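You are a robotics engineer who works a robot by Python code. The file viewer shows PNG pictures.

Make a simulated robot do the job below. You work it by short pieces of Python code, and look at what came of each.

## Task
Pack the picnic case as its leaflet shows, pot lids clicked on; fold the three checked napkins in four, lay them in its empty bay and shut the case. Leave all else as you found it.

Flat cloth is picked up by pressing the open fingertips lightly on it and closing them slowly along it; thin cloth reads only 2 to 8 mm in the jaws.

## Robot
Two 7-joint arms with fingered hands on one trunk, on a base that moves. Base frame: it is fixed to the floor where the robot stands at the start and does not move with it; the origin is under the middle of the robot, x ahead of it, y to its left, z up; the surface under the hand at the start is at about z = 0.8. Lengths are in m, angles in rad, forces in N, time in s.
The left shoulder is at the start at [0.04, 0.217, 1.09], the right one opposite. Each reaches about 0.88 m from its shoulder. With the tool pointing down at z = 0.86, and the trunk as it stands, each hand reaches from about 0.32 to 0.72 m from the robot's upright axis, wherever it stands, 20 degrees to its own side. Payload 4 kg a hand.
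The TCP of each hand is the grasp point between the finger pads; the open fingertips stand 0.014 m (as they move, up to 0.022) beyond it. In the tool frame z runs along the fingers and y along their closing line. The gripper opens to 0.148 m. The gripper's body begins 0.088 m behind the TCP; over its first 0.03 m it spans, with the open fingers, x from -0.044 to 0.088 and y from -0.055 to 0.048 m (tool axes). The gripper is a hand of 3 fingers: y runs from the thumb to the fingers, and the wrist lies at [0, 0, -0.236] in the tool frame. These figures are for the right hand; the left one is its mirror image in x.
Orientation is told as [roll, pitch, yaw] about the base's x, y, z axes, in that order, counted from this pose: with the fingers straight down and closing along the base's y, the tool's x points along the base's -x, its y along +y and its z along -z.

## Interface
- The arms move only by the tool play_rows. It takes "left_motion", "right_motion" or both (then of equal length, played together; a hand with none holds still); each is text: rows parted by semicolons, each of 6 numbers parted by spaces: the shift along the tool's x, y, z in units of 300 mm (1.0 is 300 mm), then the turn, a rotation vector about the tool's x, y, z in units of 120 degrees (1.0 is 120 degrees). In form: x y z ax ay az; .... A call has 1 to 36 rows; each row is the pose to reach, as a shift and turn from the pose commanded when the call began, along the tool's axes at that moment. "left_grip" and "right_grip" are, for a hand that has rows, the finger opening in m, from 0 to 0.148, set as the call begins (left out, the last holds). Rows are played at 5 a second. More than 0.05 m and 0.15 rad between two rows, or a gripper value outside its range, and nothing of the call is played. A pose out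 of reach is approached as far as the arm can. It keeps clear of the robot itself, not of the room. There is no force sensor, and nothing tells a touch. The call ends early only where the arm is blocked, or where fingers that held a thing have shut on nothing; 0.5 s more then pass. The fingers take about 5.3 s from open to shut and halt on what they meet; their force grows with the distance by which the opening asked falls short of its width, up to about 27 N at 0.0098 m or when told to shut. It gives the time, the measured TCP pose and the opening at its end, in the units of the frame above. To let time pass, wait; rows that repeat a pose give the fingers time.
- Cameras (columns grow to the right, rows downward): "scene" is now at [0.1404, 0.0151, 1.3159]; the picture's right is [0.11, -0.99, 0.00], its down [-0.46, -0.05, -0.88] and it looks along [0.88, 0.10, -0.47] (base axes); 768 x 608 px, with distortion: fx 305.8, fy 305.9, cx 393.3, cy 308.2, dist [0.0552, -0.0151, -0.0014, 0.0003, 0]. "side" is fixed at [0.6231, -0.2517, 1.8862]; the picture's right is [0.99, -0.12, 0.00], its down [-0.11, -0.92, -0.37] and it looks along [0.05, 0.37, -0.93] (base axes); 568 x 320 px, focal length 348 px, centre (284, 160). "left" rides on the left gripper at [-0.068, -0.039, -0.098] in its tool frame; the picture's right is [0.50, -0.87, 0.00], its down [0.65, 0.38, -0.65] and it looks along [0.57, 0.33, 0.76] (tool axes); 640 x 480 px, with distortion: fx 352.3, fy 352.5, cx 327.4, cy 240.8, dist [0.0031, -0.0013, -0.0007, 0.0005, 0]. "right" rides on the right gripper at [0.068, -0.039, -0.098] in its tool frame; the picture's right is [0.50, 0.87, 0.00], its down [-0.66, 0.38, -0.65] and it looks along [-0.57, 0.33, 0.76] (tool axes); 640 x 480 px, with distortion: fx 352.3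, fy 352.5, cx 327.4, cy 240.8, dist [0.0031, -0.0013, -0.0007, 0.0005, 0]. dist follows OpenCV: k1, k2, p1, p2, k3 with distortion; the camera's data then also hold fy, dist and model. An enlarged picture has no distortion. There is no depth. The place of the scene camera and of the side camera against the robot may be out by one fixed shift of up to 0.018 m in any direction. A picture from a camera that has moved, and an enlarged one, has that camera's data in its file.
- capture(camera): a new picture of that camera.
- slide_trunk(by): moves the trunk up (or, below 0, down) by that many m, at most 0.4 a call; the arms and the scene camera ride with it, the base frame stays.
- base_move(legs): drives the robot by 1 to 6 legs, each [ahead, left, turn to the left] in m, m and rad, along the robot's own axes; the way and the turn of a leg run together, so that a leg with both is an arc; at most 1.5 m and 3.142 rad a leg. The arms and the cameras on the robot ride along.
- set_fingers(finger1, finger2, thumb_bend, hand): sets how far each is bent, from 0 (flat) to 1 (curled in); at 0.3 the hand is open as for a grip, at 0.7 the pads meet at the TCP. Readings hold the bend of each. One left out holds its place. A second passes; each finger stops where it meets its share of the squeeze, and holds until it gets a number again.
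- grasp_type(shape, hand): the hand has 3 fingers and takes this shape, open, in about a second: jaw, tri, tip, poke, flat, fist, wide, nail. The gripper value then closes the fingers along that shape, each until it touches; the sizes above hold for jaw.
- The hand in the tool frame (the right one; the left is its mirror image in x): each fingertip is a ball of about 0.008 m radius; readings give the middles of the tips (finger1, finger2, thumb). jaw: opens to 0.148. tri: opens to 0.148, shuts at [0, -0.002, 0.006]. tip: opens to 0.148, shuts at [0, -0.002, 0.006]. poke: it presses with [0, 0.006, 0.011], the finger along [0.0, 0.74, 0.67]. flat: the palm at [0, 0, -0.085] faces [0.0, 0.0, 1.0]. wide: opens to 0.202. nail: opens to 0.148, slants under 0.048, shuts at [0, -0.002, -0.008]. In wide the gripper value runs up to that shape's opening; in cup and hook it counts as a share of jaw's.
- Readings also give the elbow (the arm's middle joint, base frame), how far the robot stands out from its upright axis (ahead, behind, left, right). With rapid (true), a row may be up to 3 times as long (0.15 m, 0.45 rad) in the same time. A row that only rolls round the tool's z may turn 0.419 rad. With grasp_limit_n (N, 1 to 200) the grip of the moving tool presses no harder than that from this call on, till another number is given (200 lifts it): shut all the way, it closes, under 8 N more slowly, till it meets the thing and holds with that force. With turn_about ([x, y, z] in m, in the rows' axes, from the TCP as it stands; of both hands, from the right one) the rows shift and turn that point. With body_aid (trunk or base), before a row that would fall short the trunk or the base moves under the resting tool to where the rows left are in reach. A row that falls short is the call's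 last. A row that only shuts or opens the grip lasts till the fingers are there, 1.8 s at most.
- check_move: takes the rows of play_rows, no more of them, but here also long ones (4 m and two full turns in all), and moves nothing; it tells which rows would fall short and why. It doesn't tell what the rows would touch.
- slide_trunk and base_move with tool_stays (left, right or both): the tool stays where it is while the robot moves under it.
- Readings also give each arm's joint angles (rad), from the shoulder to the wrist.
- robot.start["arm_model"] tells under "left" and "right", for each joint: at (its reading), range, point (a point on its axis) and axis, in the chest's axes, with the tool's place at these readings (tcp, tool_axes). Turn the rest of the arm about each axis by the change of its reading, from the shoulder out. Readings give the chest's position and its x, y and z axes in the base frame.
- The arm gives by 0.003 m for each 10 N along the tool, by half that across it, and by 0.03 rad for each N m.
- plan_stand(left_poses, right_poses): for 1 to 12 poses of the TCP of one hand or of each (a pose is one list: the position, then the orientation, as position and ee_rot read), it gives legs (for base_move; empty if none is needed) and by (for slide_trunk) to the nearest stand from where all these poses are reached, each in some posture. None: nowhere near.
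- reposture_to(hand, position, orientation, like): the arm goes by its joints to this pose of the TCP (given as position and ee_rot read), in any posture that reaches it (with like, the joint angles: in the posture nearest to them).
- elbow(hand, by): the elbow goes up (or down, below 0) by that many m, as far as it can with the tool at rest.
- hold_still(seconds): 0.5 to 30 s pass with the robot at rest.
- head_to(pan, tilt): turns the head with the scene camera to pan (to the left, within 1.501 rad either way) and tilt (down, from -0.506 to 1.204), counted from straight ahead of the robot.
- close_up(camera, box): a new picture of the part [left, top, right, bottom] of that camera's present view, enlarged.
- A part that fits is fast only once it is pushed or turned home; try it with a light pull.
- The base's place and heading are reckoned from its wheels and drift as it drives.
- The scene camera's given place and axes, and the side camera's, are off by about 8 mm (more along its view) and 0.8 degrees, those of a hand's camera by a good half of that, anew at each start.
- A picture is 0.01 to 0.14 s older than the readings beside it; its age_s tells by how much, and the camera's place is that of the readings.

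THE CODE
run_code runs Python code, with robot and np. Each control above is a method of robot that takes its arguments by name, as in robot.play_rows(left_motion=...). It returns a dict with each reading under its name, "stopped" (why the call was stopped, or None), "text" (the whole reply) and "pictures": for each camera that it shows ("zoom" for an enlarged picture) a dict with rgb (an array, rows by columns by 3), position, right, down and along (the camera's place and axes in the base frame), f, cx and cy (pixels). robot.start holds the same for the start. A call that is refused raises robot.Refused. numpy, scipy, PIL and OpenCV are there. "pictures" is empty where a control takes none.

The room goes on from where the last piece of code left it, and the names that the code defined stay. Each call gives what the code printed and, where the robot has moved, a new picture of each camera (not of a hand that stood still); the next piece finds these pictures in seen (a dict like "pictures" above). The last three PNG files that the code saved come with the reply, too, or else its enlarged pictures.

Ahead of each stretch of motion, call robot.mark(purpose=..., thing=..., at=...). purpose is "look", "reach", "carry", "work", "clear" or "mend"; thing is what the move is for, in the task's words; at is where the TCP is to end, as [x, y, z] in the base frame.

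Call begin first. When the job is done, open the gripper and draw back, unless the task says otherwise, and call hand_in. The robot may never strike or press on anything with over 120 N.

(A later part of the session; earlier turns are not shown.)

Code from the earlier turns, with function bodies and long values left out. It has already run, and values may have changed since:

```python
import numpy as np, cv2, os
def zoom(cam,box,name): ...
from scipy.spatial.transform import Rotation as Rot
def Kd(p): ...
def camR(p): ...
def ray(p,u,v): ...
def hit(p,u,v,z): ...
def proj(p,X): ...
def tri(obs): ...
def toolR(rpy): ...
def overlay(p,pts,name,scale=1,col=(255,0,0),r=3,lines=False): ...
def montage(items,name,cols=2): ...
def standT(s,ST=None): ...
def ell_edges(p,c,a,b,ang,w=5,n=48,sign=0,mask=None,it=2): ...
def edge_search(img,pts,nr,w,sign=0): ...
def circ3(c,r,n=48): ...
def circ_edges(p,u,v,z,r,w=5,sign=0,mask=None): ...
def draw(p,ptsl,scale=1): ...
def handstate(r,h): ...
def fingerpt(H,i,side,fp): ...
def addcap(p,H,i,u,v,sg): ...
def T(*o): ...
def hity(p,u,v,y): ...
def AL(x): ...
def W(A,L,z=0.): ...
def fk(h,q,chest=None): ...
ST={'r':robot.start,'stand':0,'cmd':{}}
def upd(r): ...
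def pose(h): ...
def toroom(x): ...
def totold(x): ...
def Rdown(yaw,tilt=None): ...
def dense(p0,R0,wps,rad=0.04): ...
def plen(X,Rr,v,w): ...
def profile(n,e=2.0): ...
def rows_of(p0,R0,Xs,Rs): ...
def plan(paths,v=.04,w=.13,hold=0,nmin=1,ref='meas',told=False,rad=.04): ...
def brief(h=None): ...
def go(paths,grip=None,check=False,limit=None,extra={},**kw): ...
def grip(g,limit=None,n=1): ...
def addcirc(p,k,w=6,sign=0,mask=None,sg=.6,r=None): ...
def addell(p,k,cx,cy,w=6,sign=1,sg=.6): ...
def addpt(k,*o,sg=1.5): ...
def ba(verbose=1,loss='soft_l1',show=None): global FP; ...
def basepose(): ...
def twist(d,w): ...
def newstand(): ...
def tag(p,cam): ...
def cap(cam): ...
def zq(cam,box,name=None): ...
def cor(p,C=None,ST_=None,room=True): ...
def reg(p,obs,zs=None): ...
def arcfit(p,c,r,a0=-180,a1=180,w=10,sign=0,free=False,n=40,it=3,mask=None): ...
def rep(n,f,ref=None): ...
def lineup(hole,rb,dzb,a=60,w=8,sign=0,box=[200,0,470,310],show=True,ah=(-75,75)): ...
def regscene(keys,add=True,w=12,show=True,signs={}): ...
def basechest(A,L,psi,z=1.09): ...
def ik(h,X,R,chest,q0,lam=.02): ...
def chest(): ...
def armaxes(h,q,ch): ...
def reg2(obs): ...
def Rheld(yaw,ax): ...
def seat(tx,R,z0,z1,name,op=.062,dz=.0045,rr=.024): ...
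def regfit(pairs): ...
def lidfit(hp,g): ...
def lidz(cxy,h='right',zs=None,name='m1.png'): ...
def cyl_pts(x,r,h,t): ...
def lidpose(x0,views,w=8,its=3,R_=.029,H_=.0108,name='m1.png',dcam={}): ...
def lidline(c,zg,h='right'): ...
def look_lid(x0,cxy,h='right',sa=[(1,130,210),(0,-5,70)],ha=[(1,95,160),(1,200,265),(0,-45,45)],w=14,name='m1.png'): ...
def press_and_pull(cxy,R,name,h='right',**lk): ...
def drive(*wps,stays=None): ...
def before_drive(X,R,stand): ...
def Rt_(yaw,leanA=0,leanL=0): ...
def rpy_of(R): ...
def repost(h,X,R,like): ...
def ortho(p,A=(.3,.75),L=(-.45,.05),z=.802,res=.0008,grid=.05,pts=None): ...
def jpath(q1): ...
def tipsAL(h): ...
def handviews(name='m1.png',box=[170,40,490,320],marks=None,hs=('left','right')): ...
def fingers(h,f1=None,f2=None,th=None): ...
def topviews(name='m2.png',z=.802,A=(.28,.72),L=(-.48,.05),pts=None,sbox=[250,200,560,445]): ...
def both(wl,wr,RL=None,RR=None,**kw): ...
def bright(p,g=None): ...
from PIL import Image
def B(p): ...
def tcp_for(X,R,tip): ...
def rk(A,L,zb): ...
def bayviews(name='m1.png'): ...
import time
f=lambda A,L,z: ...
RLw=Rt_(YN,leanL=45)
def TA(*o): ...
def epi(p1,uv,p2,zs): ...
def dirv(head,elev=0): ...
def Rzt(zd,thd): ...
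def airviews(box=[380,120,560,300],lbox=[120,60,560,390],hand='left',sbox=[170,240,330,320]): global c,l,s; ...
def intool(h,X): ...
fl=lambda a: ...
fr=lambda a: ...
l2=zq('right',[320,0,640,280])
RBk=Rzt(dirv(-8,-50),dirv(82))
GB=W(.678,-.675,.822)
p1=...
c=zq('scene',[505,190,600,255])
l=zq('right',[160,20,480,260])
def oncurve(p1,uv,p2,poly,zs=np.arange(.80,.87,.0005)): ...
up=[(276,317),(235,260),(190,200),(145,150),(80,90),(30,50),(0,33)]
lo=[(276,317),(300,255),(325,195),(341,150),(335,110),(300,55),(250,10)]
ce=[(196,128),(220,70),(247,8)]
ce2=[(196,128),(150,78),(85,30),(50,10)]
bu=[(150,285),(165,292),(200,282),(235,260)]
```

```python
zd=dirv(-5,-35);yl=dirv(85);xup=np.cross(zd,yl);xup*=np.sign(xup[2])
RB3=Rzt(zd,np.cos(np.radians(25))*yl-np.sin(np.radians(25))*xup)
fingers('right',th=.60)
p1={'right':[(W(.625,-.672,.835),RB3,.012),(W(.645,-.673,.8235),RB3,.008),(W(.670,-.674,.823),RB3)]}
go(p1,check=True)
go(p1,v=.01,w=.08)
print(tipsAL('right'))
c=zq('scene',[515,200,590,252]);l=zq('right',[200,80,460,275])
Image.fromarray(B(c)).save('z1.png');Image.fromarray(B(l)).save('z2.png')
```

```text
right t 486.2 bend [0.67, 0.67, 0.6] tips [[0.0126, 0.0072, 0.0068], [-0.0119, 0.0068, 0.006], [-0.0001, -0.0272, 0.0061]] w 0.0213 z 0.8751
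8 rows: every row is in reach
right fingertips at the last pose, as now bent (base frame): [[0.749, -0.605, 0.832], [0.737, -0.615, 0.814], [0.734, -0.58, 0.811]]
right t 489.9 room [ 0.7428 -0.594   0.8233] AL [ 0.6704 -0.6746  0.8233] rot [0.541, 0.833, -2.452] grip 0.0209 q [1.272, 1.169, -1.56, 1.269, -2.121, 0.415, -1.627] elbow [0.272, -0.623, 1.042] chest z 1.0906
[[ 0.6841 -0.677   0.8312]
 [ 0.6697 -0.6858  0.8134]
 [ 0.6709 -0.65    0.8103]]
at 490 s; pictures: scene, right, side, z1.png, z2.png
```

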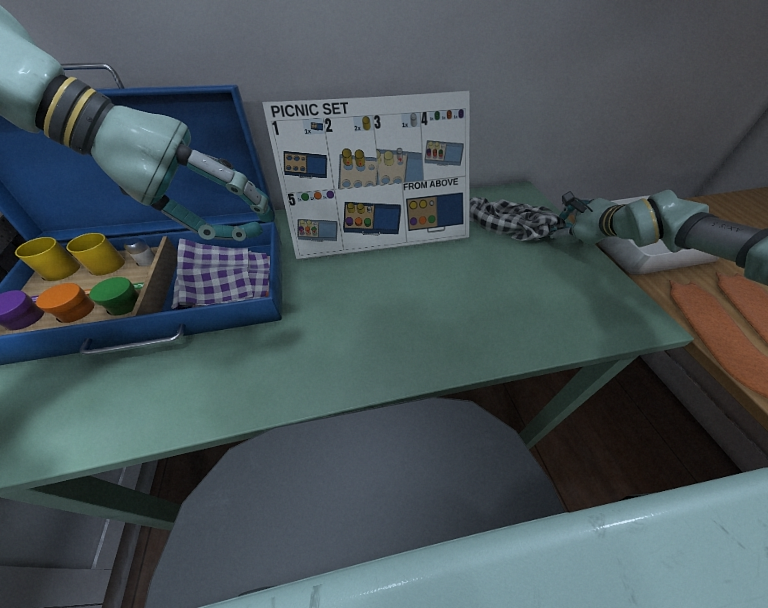

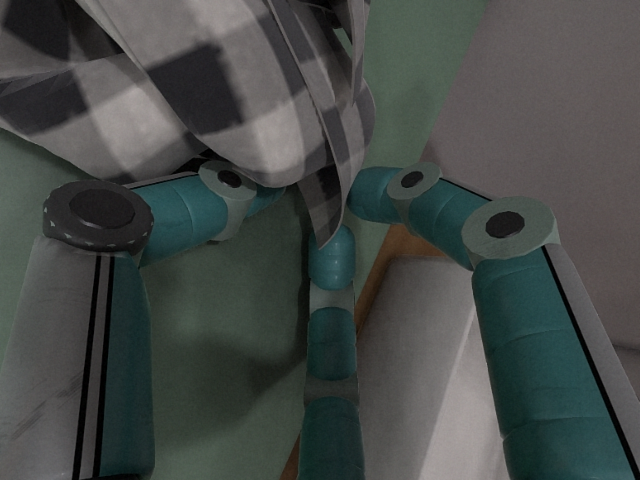

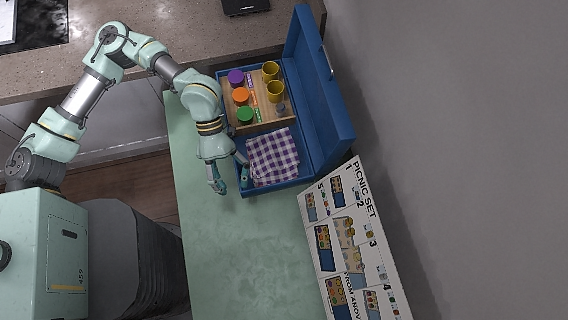

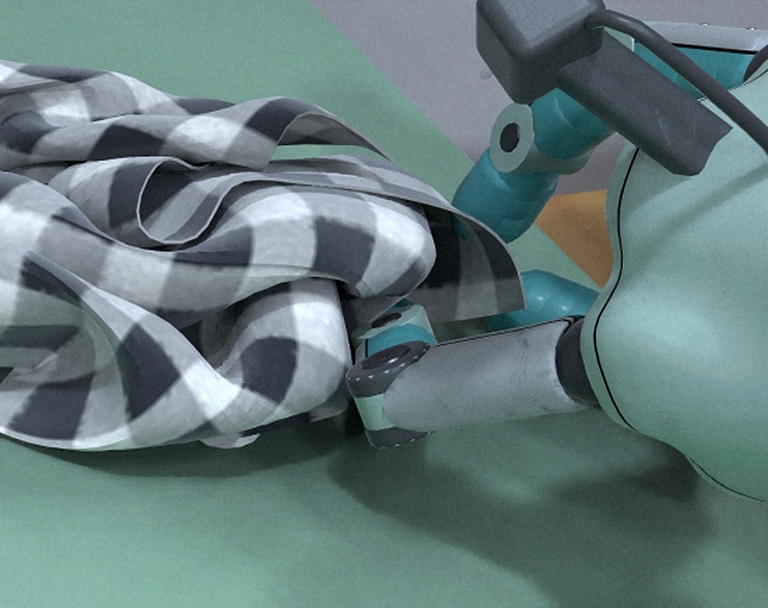

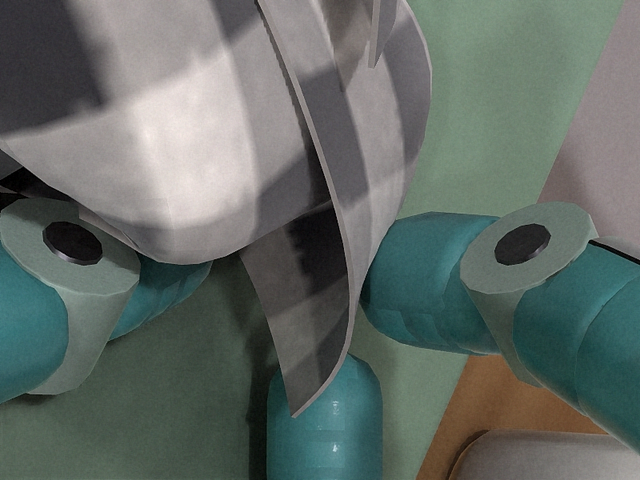

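```python
fingers('right',th=.74)
l=zq('right',[200,80,460,275]);Image.fromarray(B(l)).save('z2.png')
robot.mark(purpose='carry',thing='black checked napkin',at=[float(x) for x in W(.50,-.32,1.27)])
RK1=Rzt(dirv(0,-50),dirv(90))
p1={'right':[(W(.655,-.665,.86),RB3,.015),(W(.61,-.61,.97),RK1)]}
go(p1,check=True)
go(p1,v=.018,w=.08)
c=zq('scene',[455,130,655,280]);Image.fromarray(B(c)).save('z1.png')
```

```text
right t 491.3 bend [0.66, 0.66, 0.72] tips [[0.0113, 0.0084, 0.006], [-0.012, 0.008, 0.0062], [-0.0004, -0.0031, 0.0024]] w 0.0015 z 0.8233
7 rows: every row is in reach
right fingertips at the last pose, as now bent (base frame): [[0.683, -0.552, 0.973], [0.665, -0.554, 0.958], [0.671, -0.543, 0.968]]
right t 494.4 room [ 0.6751 -0.536   0.9707] AL [ 0.6098 -0.6094  0.9707] rot [0.0, 0.695, -3.037] grip 0.0017 q [1.698, 1.258, -1.534, 1.574, -2.091, 1.248, -1.585] elbow [0.25, -0.638, 1.11] chest z 1.0904
at 495 s; pictures: scene, right, side, z2.png, z1.png
```

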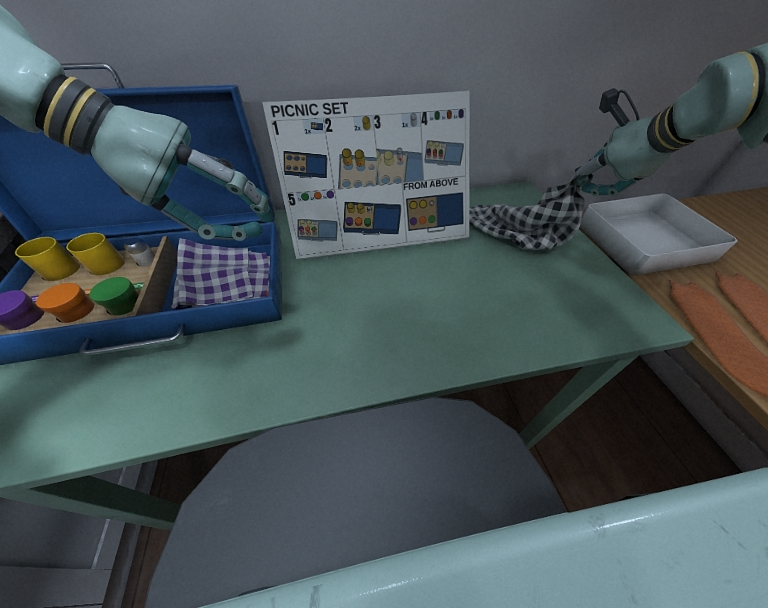

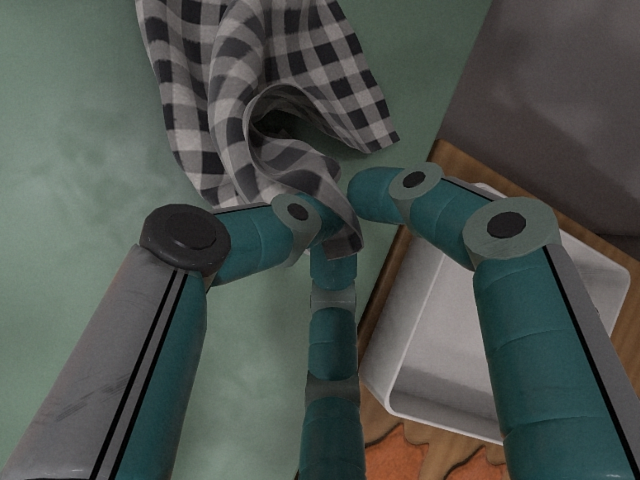

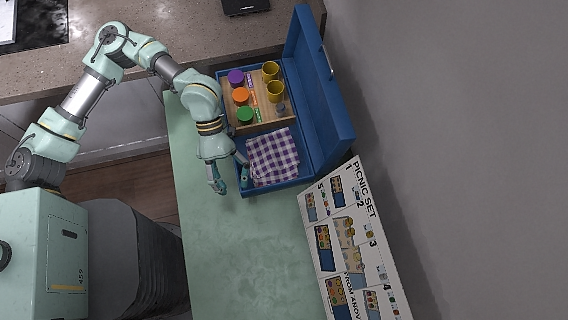

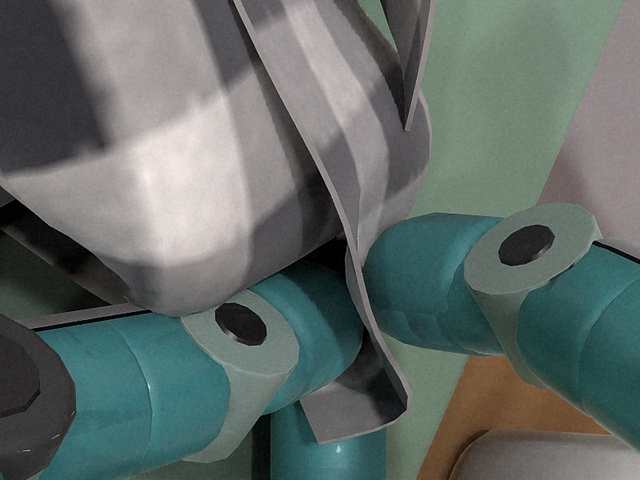

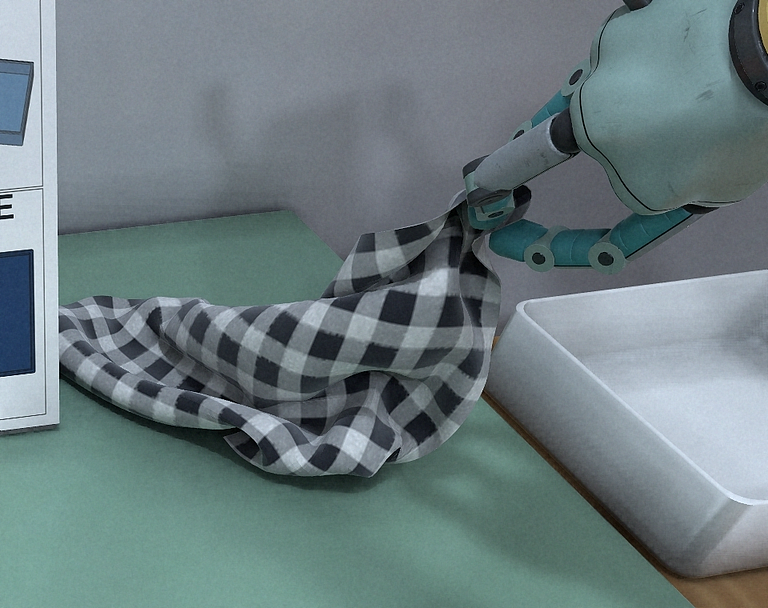

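```python
RH3=Rt_(np.pi+.5,leanA=-15,leanL=-15)
p1={'right':[(W(.54,-.58,1.16),Rt_(np.pi+.15,leanA=-28,leanL=-3),.05),(W(.50,-.48,1.26),Rt_(np.pi+.35,leanA=-20,leanL=-8),.05),(W(.50,-.32,1.27),RH3)]}
go(p1,check=True)
go(p1,v=.028,w=.1)
time.sleep(2)
airviews(box=[390,40,620,320],lbox=[280,120,560,330],hand='left',sbox=[170,240,330,320])
```

```text
15 rows: every row is in reach
right fingertips at the last pose, as now bent (base frame): [[0.546, -0.267, 1.267], [0.528, -0.279, 1.258], [0.53, -0.265, 1.266]]
right t 499.9 room [ 0.5324 -0.2592  1.27  ] AL [ 0.4995 -0.3181  1.27  ] rot [-0.11, 0.361, -2.566] grip 0.0017 q [2.363, 0.637, -1.541, 1.276, -1.878, 2.3, -2.107] elbow [0.317, -0.487, 1.315] chest z 1.0913
at 504 s; pictures: scene, right, side, z1.png, z2.png, z3.png
```

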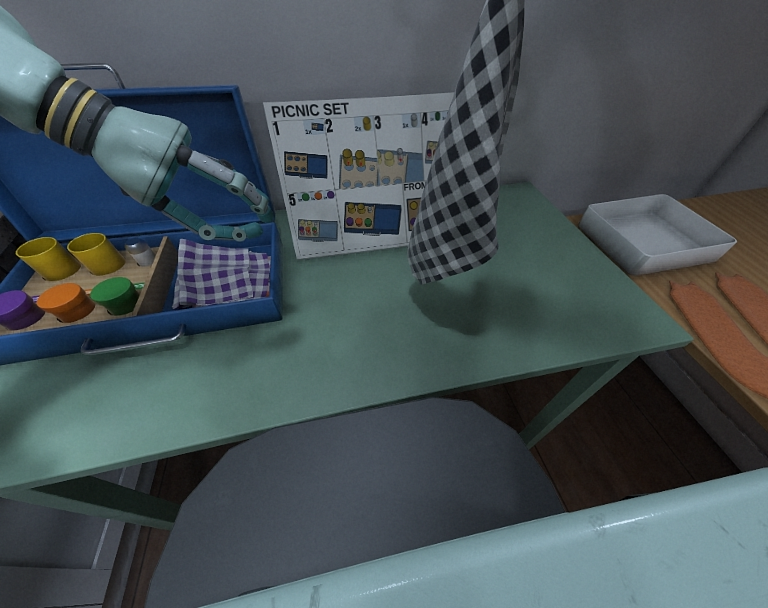

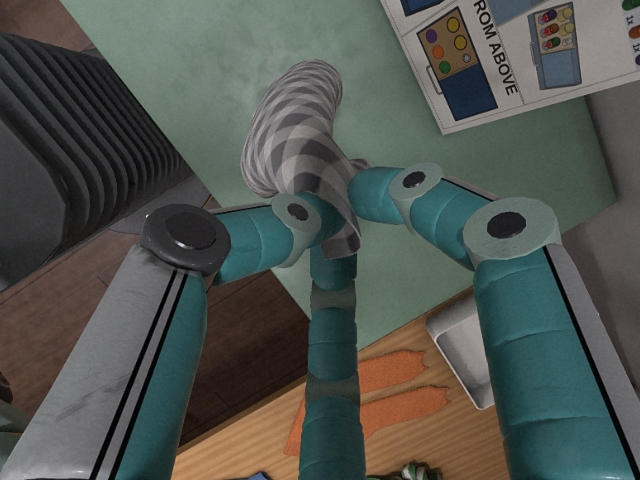

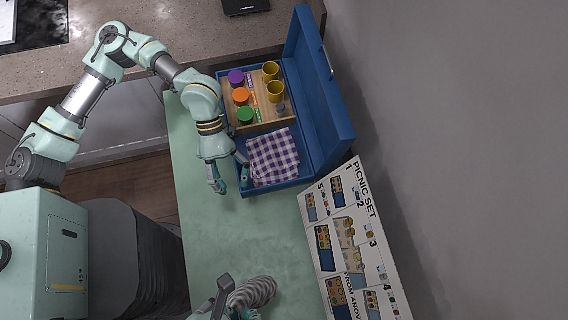

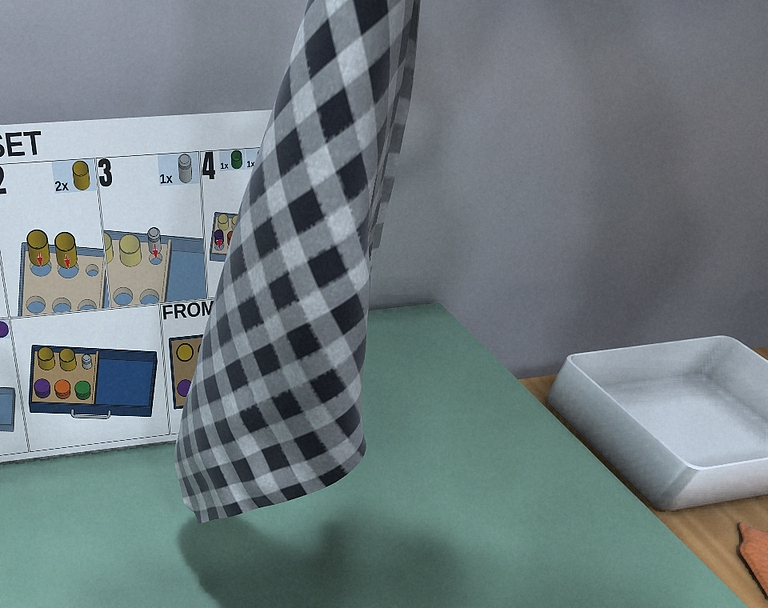

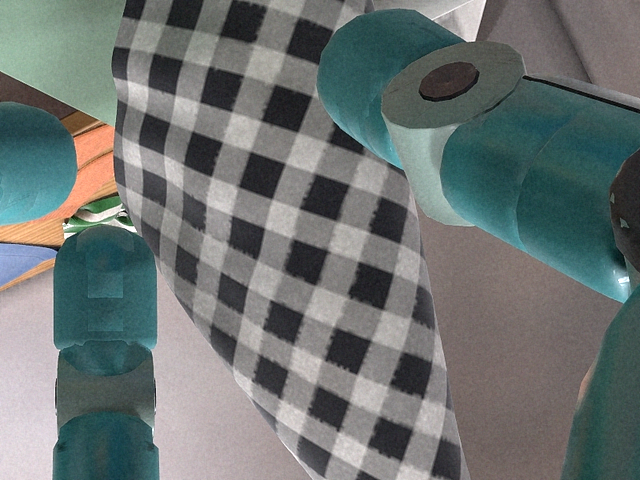

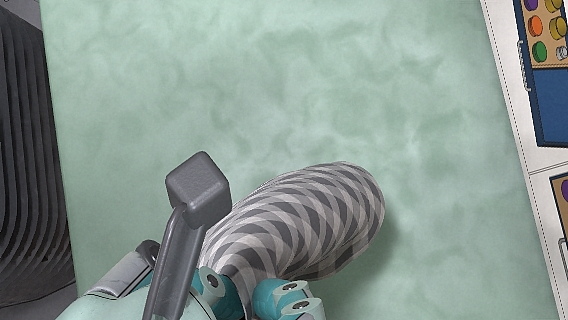

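```python
robot.mark(purpose='reach',thing='black checked napkin',at=[float(x) for x in W(.47,-.17,1.02)])
RLg=Rzt(dirv(-85,-22),dirv(5))
p1={'right':[(W(.50,-.33,1.27),Rt_(2.5,leanA=-13,leanL=-12)),(W(.50,-.34,1.27),Rt_(1.35,leanA=-10,leanL=-10))],'left':[(W(.47,-.17,1.025),RLg)]}
go(p1,check=True)
go(p1,v=.02,w=.13)
time.sleep(2)
airviews(box=[390,40,620,320],lbox=[160,0,560,300],hand='left',sbox=[170,240,330,320])
```

```text
20 rows: every row is in reach
left fingertips at the last pose, as now bent (base frame): [[0.48, -0.125, 1.011], [0.482, -0.134, 1.034], [0.532, -0.12, 1.023]]
right fingertips at the last pose, as now bent (base frame): [[0.525, -0.299, 1.26], [0.528, -0.276, 1.264], [0.537, -0.29, 1.266]]
right t 509.0 room [ 0.5355 -0.2823  1.2692] AL [ 0.4999 -0.3414  1.2692] rot [-0.136, -0.204, 1.463] grip 0.0017 q [2.374, 0.578, -1.592, 1.136, -2.093, 2.574, -0.115] elbow [0.322, -0.468, 1.323] chest z 1.0908
left t 509.0 room [ 0.4859 -0.1161  1.0252] AL [ 0.4696 -0.1706  1.0252] rot [-0.002, 1.185, 1.752] grip 0.0384 q [1.759, 0.679, -1.738, 2.054, -1.211, 0.339, 1.119] elbow [0.335, 0.349, 1.144] chest z 1.0908
at 512 s; pictures: scene, right, left, side, z1.png, z2.png, z3.png
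```

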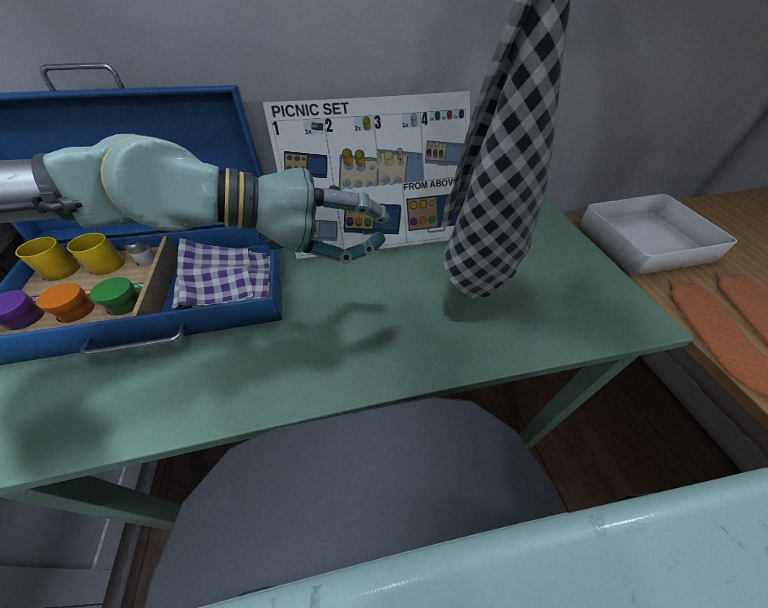

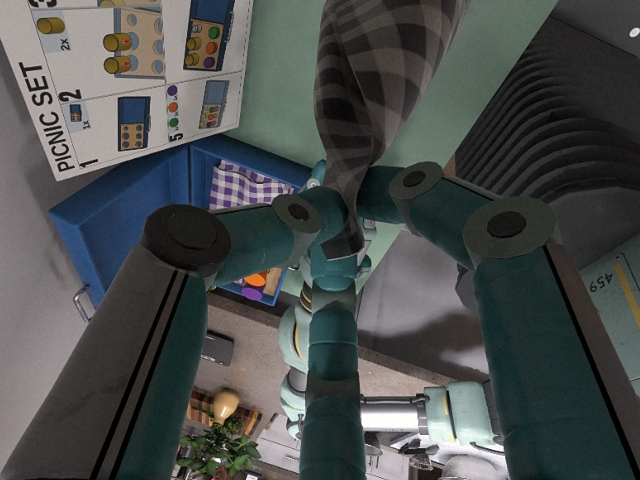

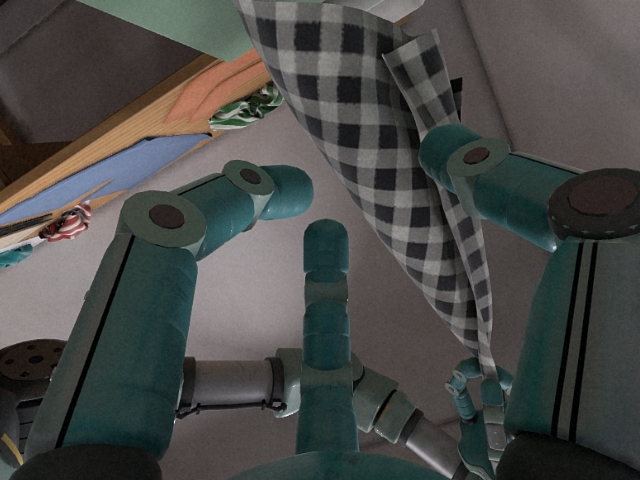

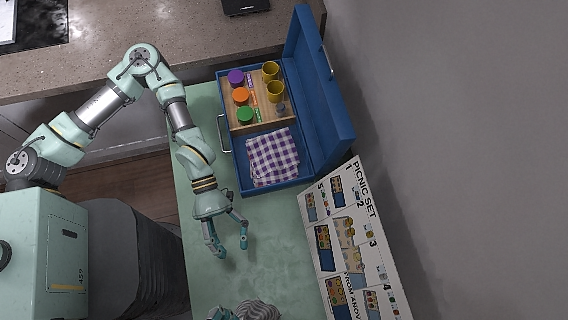

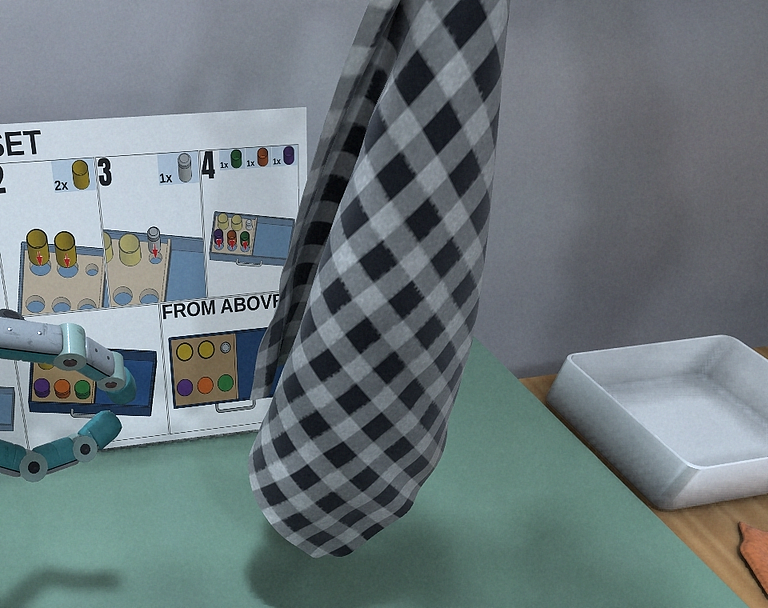

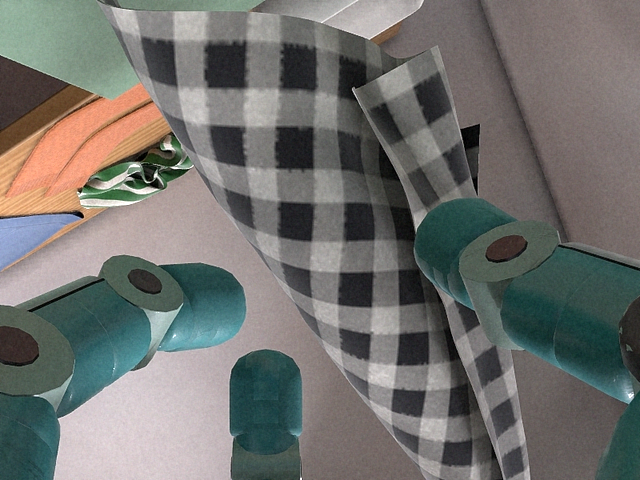

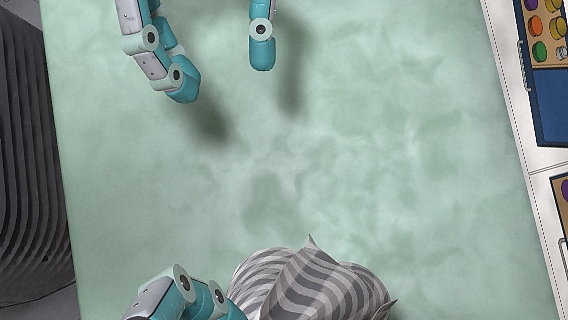

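```python
c=zq('scene',[425,170,505,250]);l=zq('left',[350,0,510,120]);s=zq('side',[225,285,290,320])
Image.fromarray(B(c)).save('z1.png');Image.fromarray(B(l)).save('z2.png');Image.fromarray(B(s)).resize((1136,640),Image.LANCZOS).save('z3.png')
```

```text
at 512 s; pictures: z1.png, z2.png, z3.png
```

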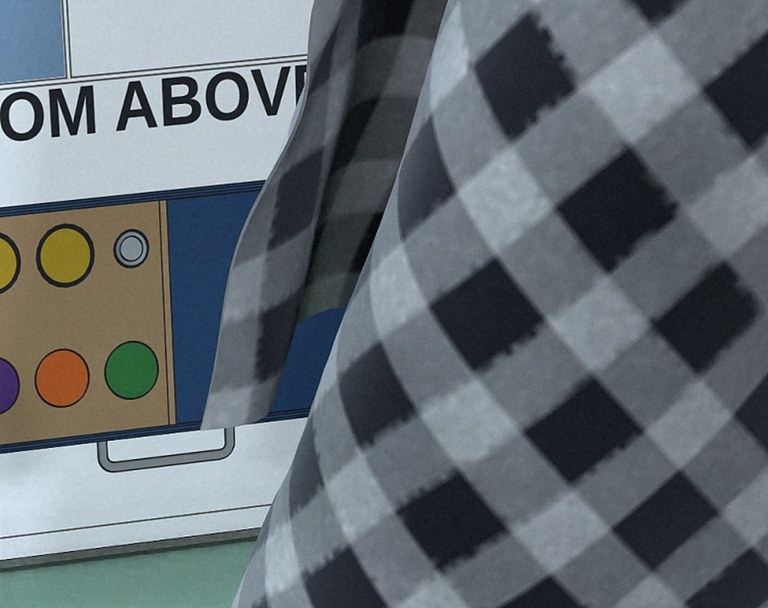

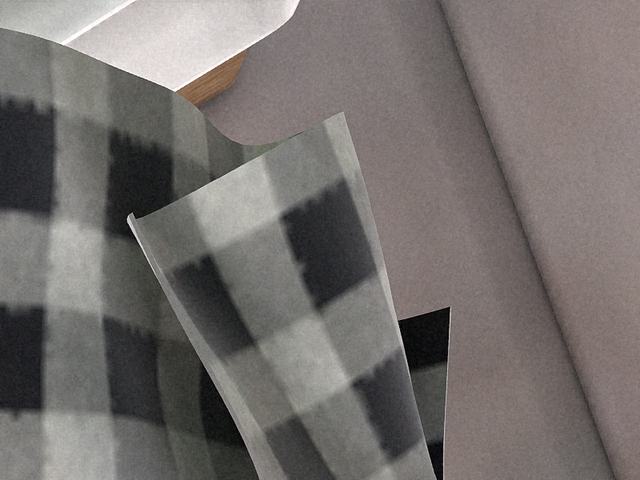

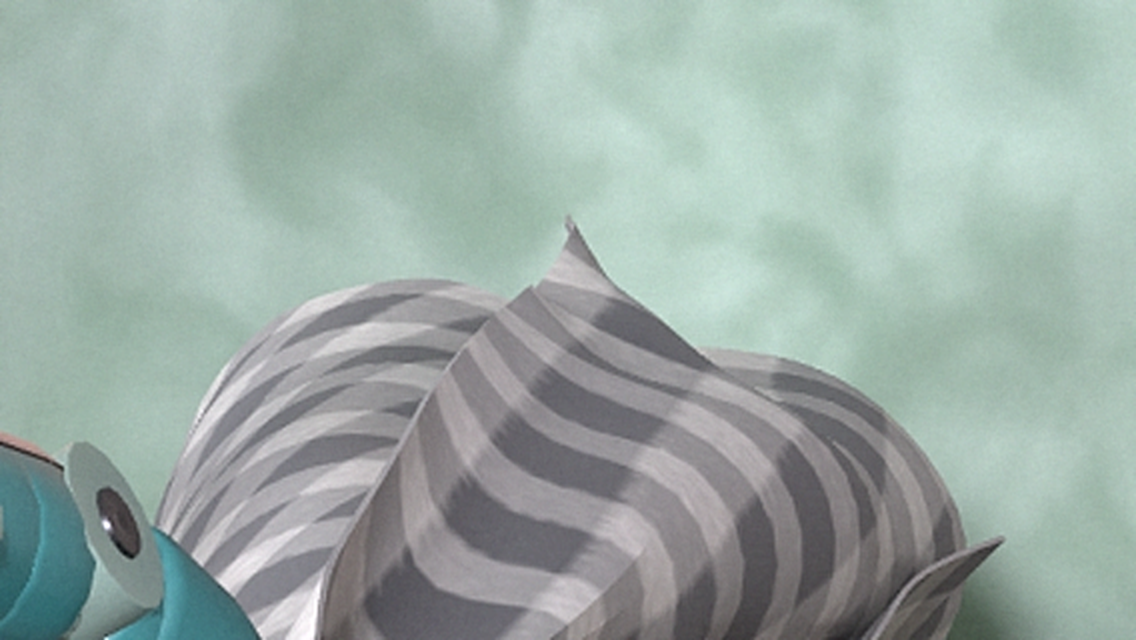

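```python
print('near tip',TA((c,201,430),(l,127,215),(s,285,107.5)))
print('near tip2',TA((c,201,430),(l,344,112)),TA((c,268,415),(l,127,215)),TA((l,344,112),(s,285,107.5)))
print('far tip',TA((l,451,306),(s,501.5,269)))
rr=zq('right',[240,0,520,280]);Image.fromarray(B(rr)).save('z1.png')
ll=zq('left',[370,20,560,420]);Image.fromarray(B(ll)).save('z2.png')
cc=zq('scene',[425,0,600,240]);Image.fromarray(B(cc)).save('z3.png')
```

```text
near tip (array([ 0.521, -0.288,  0.971]), array([0.0003, 0.0011, 0.001 ]))
near tip2 (array([ 0.547, -0.296,  0.964]), array([0.0107, 0.0107])) (array([ 0.522, -0.304,  0.97 ]), array([0.0014, 0.0014])) (array([ 0.536, -0.285,  0.975]), array([0.0148, 0.0148]))
far tip (array([ 0.57 , -0.342,  1.005]), array([0.0009, 0.0009]))
at 512 s; pictures: z1.png, z2.png, z3.png
```

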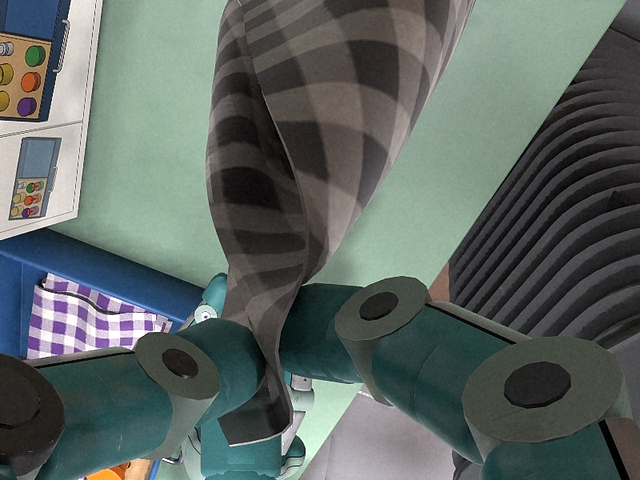

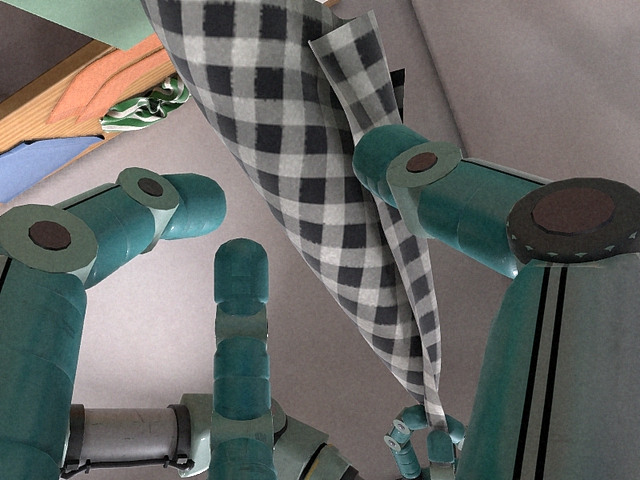

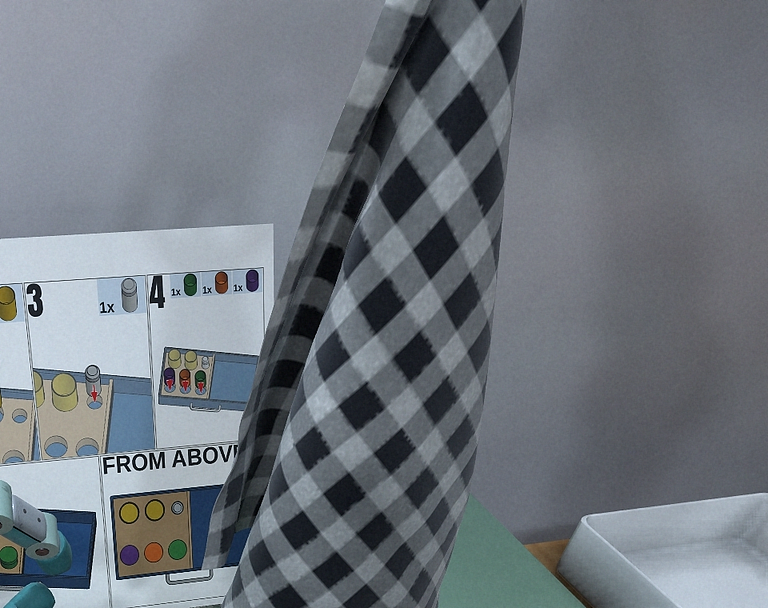

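```python
RH4=Rot.from_euler('z',55,degrees=True).as_matrix()@Rt_(1.35,leanA=-10,leanL=-10)
RLg=Rzt(dirv(-85,-20),dirv(5))
p1={'right':[(W(.46,-.35,1.27),RH4)],'left':[(W(.49,-.20,1.045),RLg)]}
go(p1,check=True)
go(p1,v=.02,w=.09)
time.sleep(2)
airviews(box=[400,130,560,290],lbox=[200,0,520,240],hand='left',sbox=[190,260,300,320])
```

```text
10 rows: every row is in reach
left fingertips at the last pose, as now bent (base frame): [[0.504, -0.153, 1.031], [0.505, -0.161, 1.054], [0.556, -0.147, 1.042]]
right fingertips at the last pose, as now bent (base frame): [[0.499, -0.314, 1.26], [0.48, -0.299, 1.265], [0.497, -0.299, 1.267]]
right t 515.6 room [ 0.4966 -0.2957  1.2699] AL [ 0.4597 -0.3502  1.2699] rot [-0.131, -0.209, 2.419] grip 0.0017 q [2.517, 0.555, -1.958, 1.052, -1.799, 2.66, -1.25] elbow [0.297, -0.465, 1.349] chest z 1.0909
left t 515.6 room [ 0.5098 -0.1438  1.0447] AL [ 0.4901 -0.2009  1.0447] rot [0.017, 1.218, 1.777] grip 0.0384 q [1.745, 0.593, -1.684, 1.951, -1.176, 0.351, 1.107] elbow [0.354, 0.323, 1.144] chest z 1.0909
at 516 s; pictures: scene, right, left, side, z1.png, z2.png, z3.png
```

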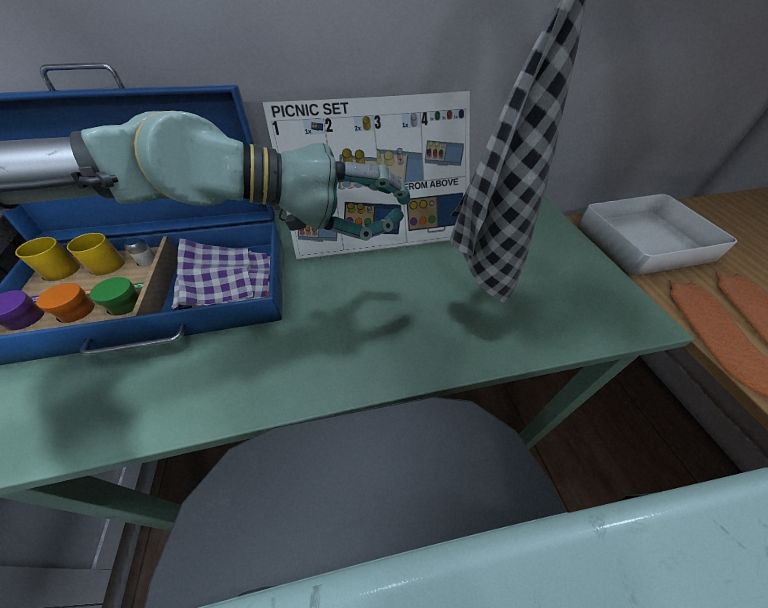

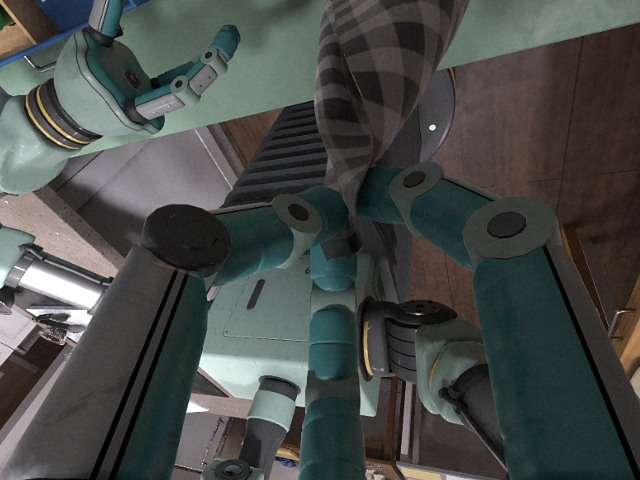

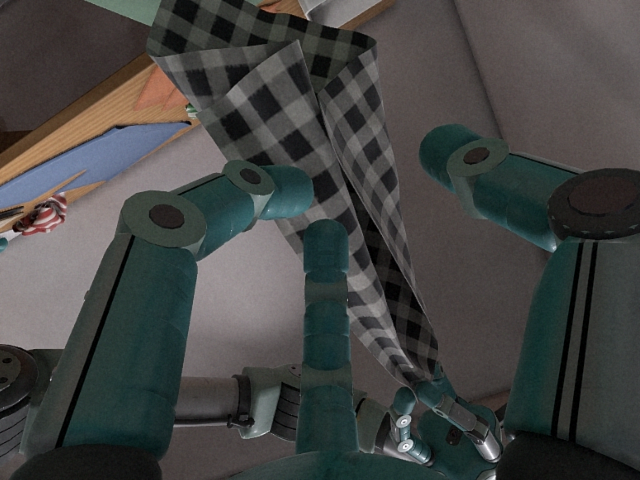

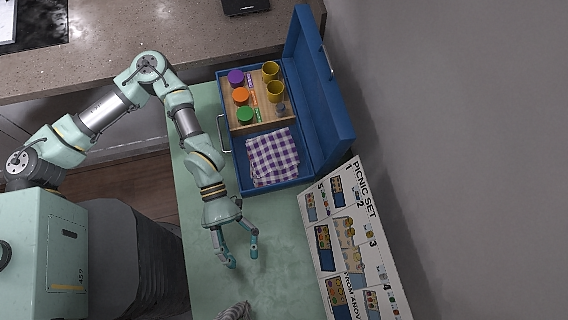

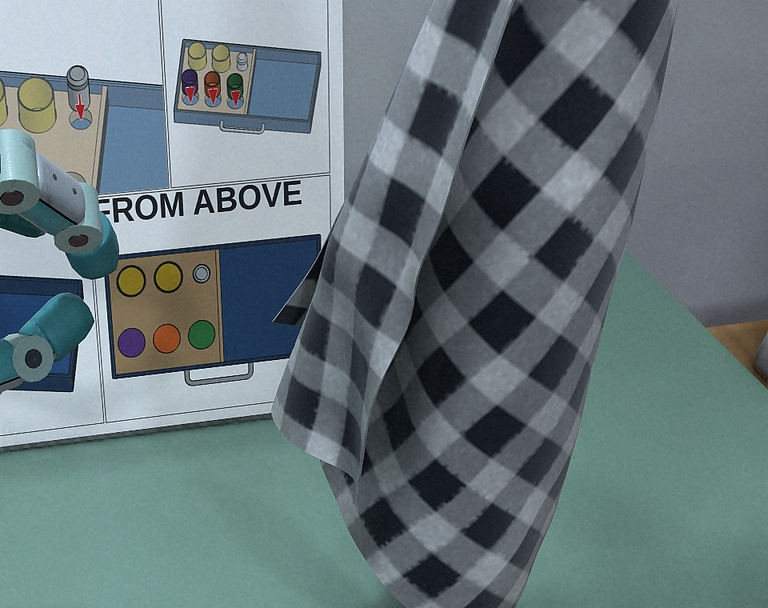

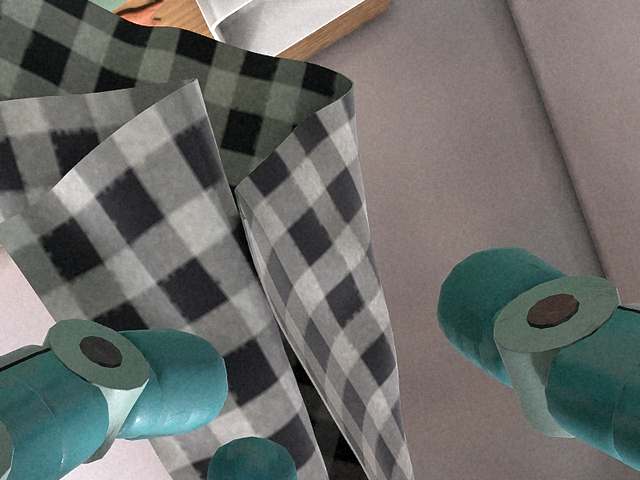

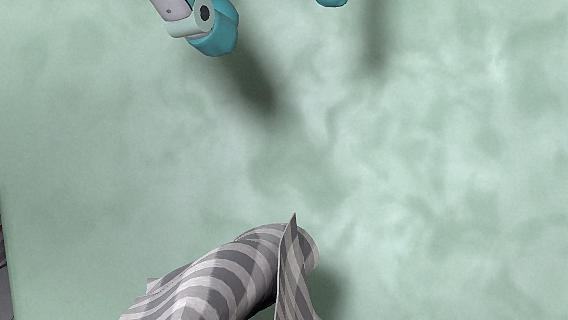

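```python
print('tip',TA((c,273,321),(l,235,190),(s,295,212)))
print('upper',oncurve(c,(325,243),l,[(235,190),(250,255),(280,320),(330,400)],zs=np.arange(.98,1.1,.0005)))
print('upper s',[oncurve(s,uv,l,[(235,190),(250,255),(280,320),(330,400),(375,470)],zs=np.arange(.98,1.2,.0005)) for uv in [(281,240),(277,280)]])
print('lower',[oncurve(s,uv,l,[(235,190),(290,135),(352,90)],zs=np.arange(.95,1.05,.0005)) for uv in [(298,240),(308,290)]])
print('neighbour fold bottom',TA((c,273,422),(l,196,79)))
print('neighbour',[oncurve(c,uv,l,[(196,79),(235,200),(290,365),(330,470)],zs=np.arange(.93,1.15,.0005)) for uv in [(295,345),(320,275),(350,205)]])
```

```text
tip (array([ 0.499, -0.291,  1.001]), array([0.0036, 0.0032, 0.0012]))
upper (array([ 0.492, -0.304,  1.041]), np.float64(1.0))
upper s [(array([ 0.492, -0.301,  1.029]), np.float64(0.5)), (array([ 0.495, -0.316,  1.098]), np.float64(4.9))]
lower [(array([ 0.496, -0.303,  0.997]), np.float64(2.7)), (array([ 0.497, -0.324,  0.995]), np.float64(0.1))]
neighbour fold bottom (array([ 0.498, -0.299,  0.963]), array([0.0058, 0.0058]))
neighbour [(array([ 0.497, -0.302,  0.994]), np.float64(0.9)), (array([ 0.491, -0.304,  1.028]), np.float64(0.4)), (array([ 0.487, -0.308,  1.058]), np.float64(1.0))]
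at 516 s; pictures: none, as the robot has not moved
```

```python
time.sleep(3)
airviews(box=[425,160,505,250],lbox=[260,20,420,180],hand='left',sbox=[220,285,280,320])
Image.fromarray(B(s)).resize((1136,640),Image.LANCZOS).save('z3.png')
```

```text
at 516 s; pictures: z1.png, z2.png, z3.png
```

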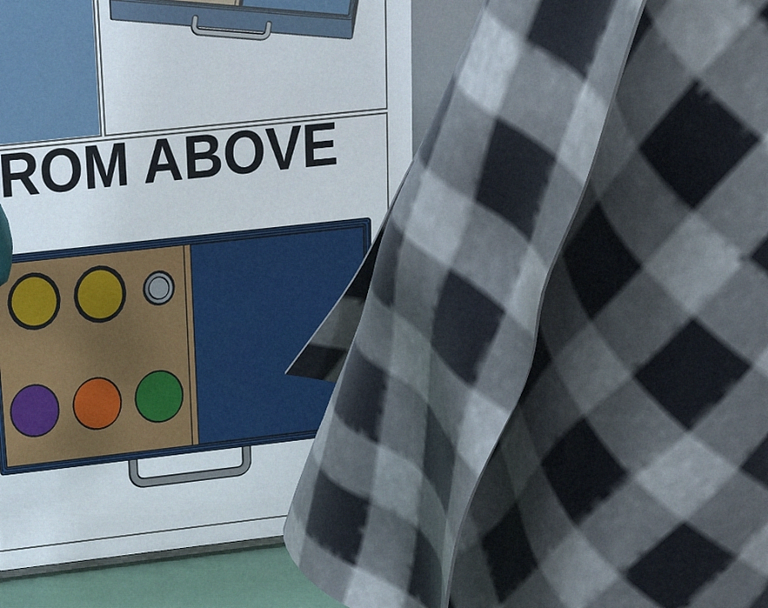

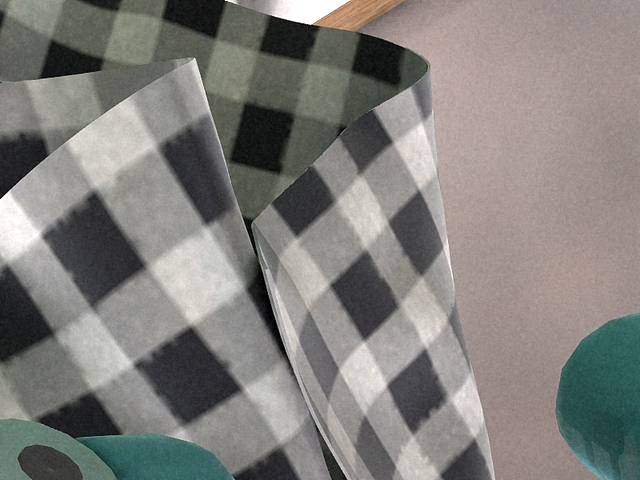

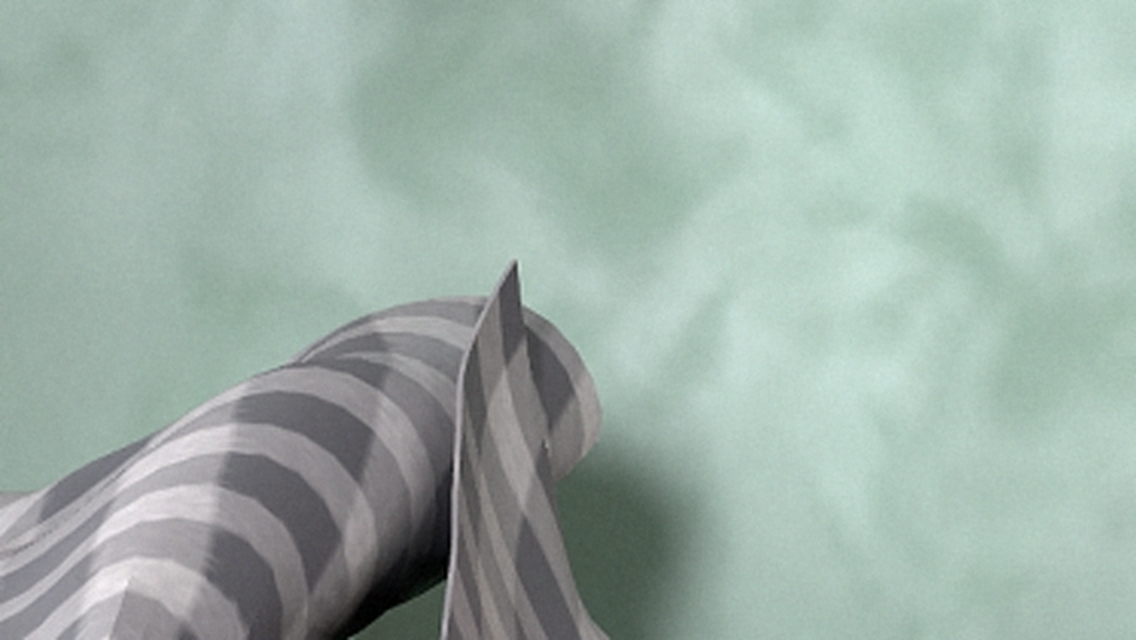

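```python
print('tip',TA((c,286,373),(l,253,221),(s,257.5,130)))
print('cl',TA((c,286,373),(l,253,221)),'cs',TA((c,286,373),(s,257.5,130)),'ls',TA((l,253,221),(s,257.5,130)))
print(ST['r']['left_position'],ST['r']['left_ee_rot'],l['position'],pose('left')[0])
r=upd(robot.hold_still(seconds=.5)) if False else None
print(intool('left',T((c,286,373),(s,257.5,130))[0]),intool('left',T((c,286,373),(l,253,221),(s,257.5,130))[0]))
print('nb',[oncurve(c,uv,l,[(195,58),(235,190),(275,320),(325,460)],zs=np.arange(.93,1.15,.0005)) for uv in [(285,530),(335,385),(370,275),(400,190)]])
```

```text
tip (array([ 0.499, -0.292,  1.001]), array([0.0037, 0.0033, 0.0015]))
cl (array([ 0.5  , -0.293,  1.   ]), array([0.0033, 0.0033])) cs (array([ 0.498, -0.291,  1.006]), array([0., 0.])) ls (array([ 0.498, -0.291,  0.998]), array([0.0007, 0.0007]))
[0.5102, -0.1505, 1.0447] [0.017, 1.218, 1.777] [ 0.5262 -0.0303  1.0148] [ 0.5102 -0.1505  1.0447]
[-0.0052  0.0001  0.0986] [-0.0097 -0.0008  0.1008]
nb [(array([ 0.498, -0.298,  0.962]), np.float64(39.7)), (array([ 0.495, -0.302,  1.003]), np.float64(2.0)), (array([ 0.491, -0.303,  1.032]), np.float64(1.1)), (array([ 0.492, -0.307,  1.05 ]), np.float64(32.7))]
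at 516 s; pictures: none, as the robot has not moved
```

```python
p1={'left':[(W(.487,-.26,1.028),RLg,.01),(W(.491,-.294,1.021),RLg,.004),(W(.503,-.307,1.021),RLg)]}
go(p1,v=.011)
time.sleep(1)
airviews(box=[425,160,515,250],lbox=[200,80,480,290],hand='left',sbox=[210,270,290,320])
Image.fromarray(B(s)).resize((1136,640),Image.LANCZOS).save('z3.png')
```

```text
left t 519.1 room [ 0.5351 -0.2482  1.0204] AL [ 0.5034 -0.3075  1.0204] rot [0.0, 1.22, 1.749] grip 0.0384 q [1.758, 0.291, -1.785, 1.745, -1.213, 0.194, 1.25] elbow [0.399, 0.223, 1.152] chest z 1.0908
at 522 s; pictures: scene, left, side, z1.png, z2.png, z3.png
```

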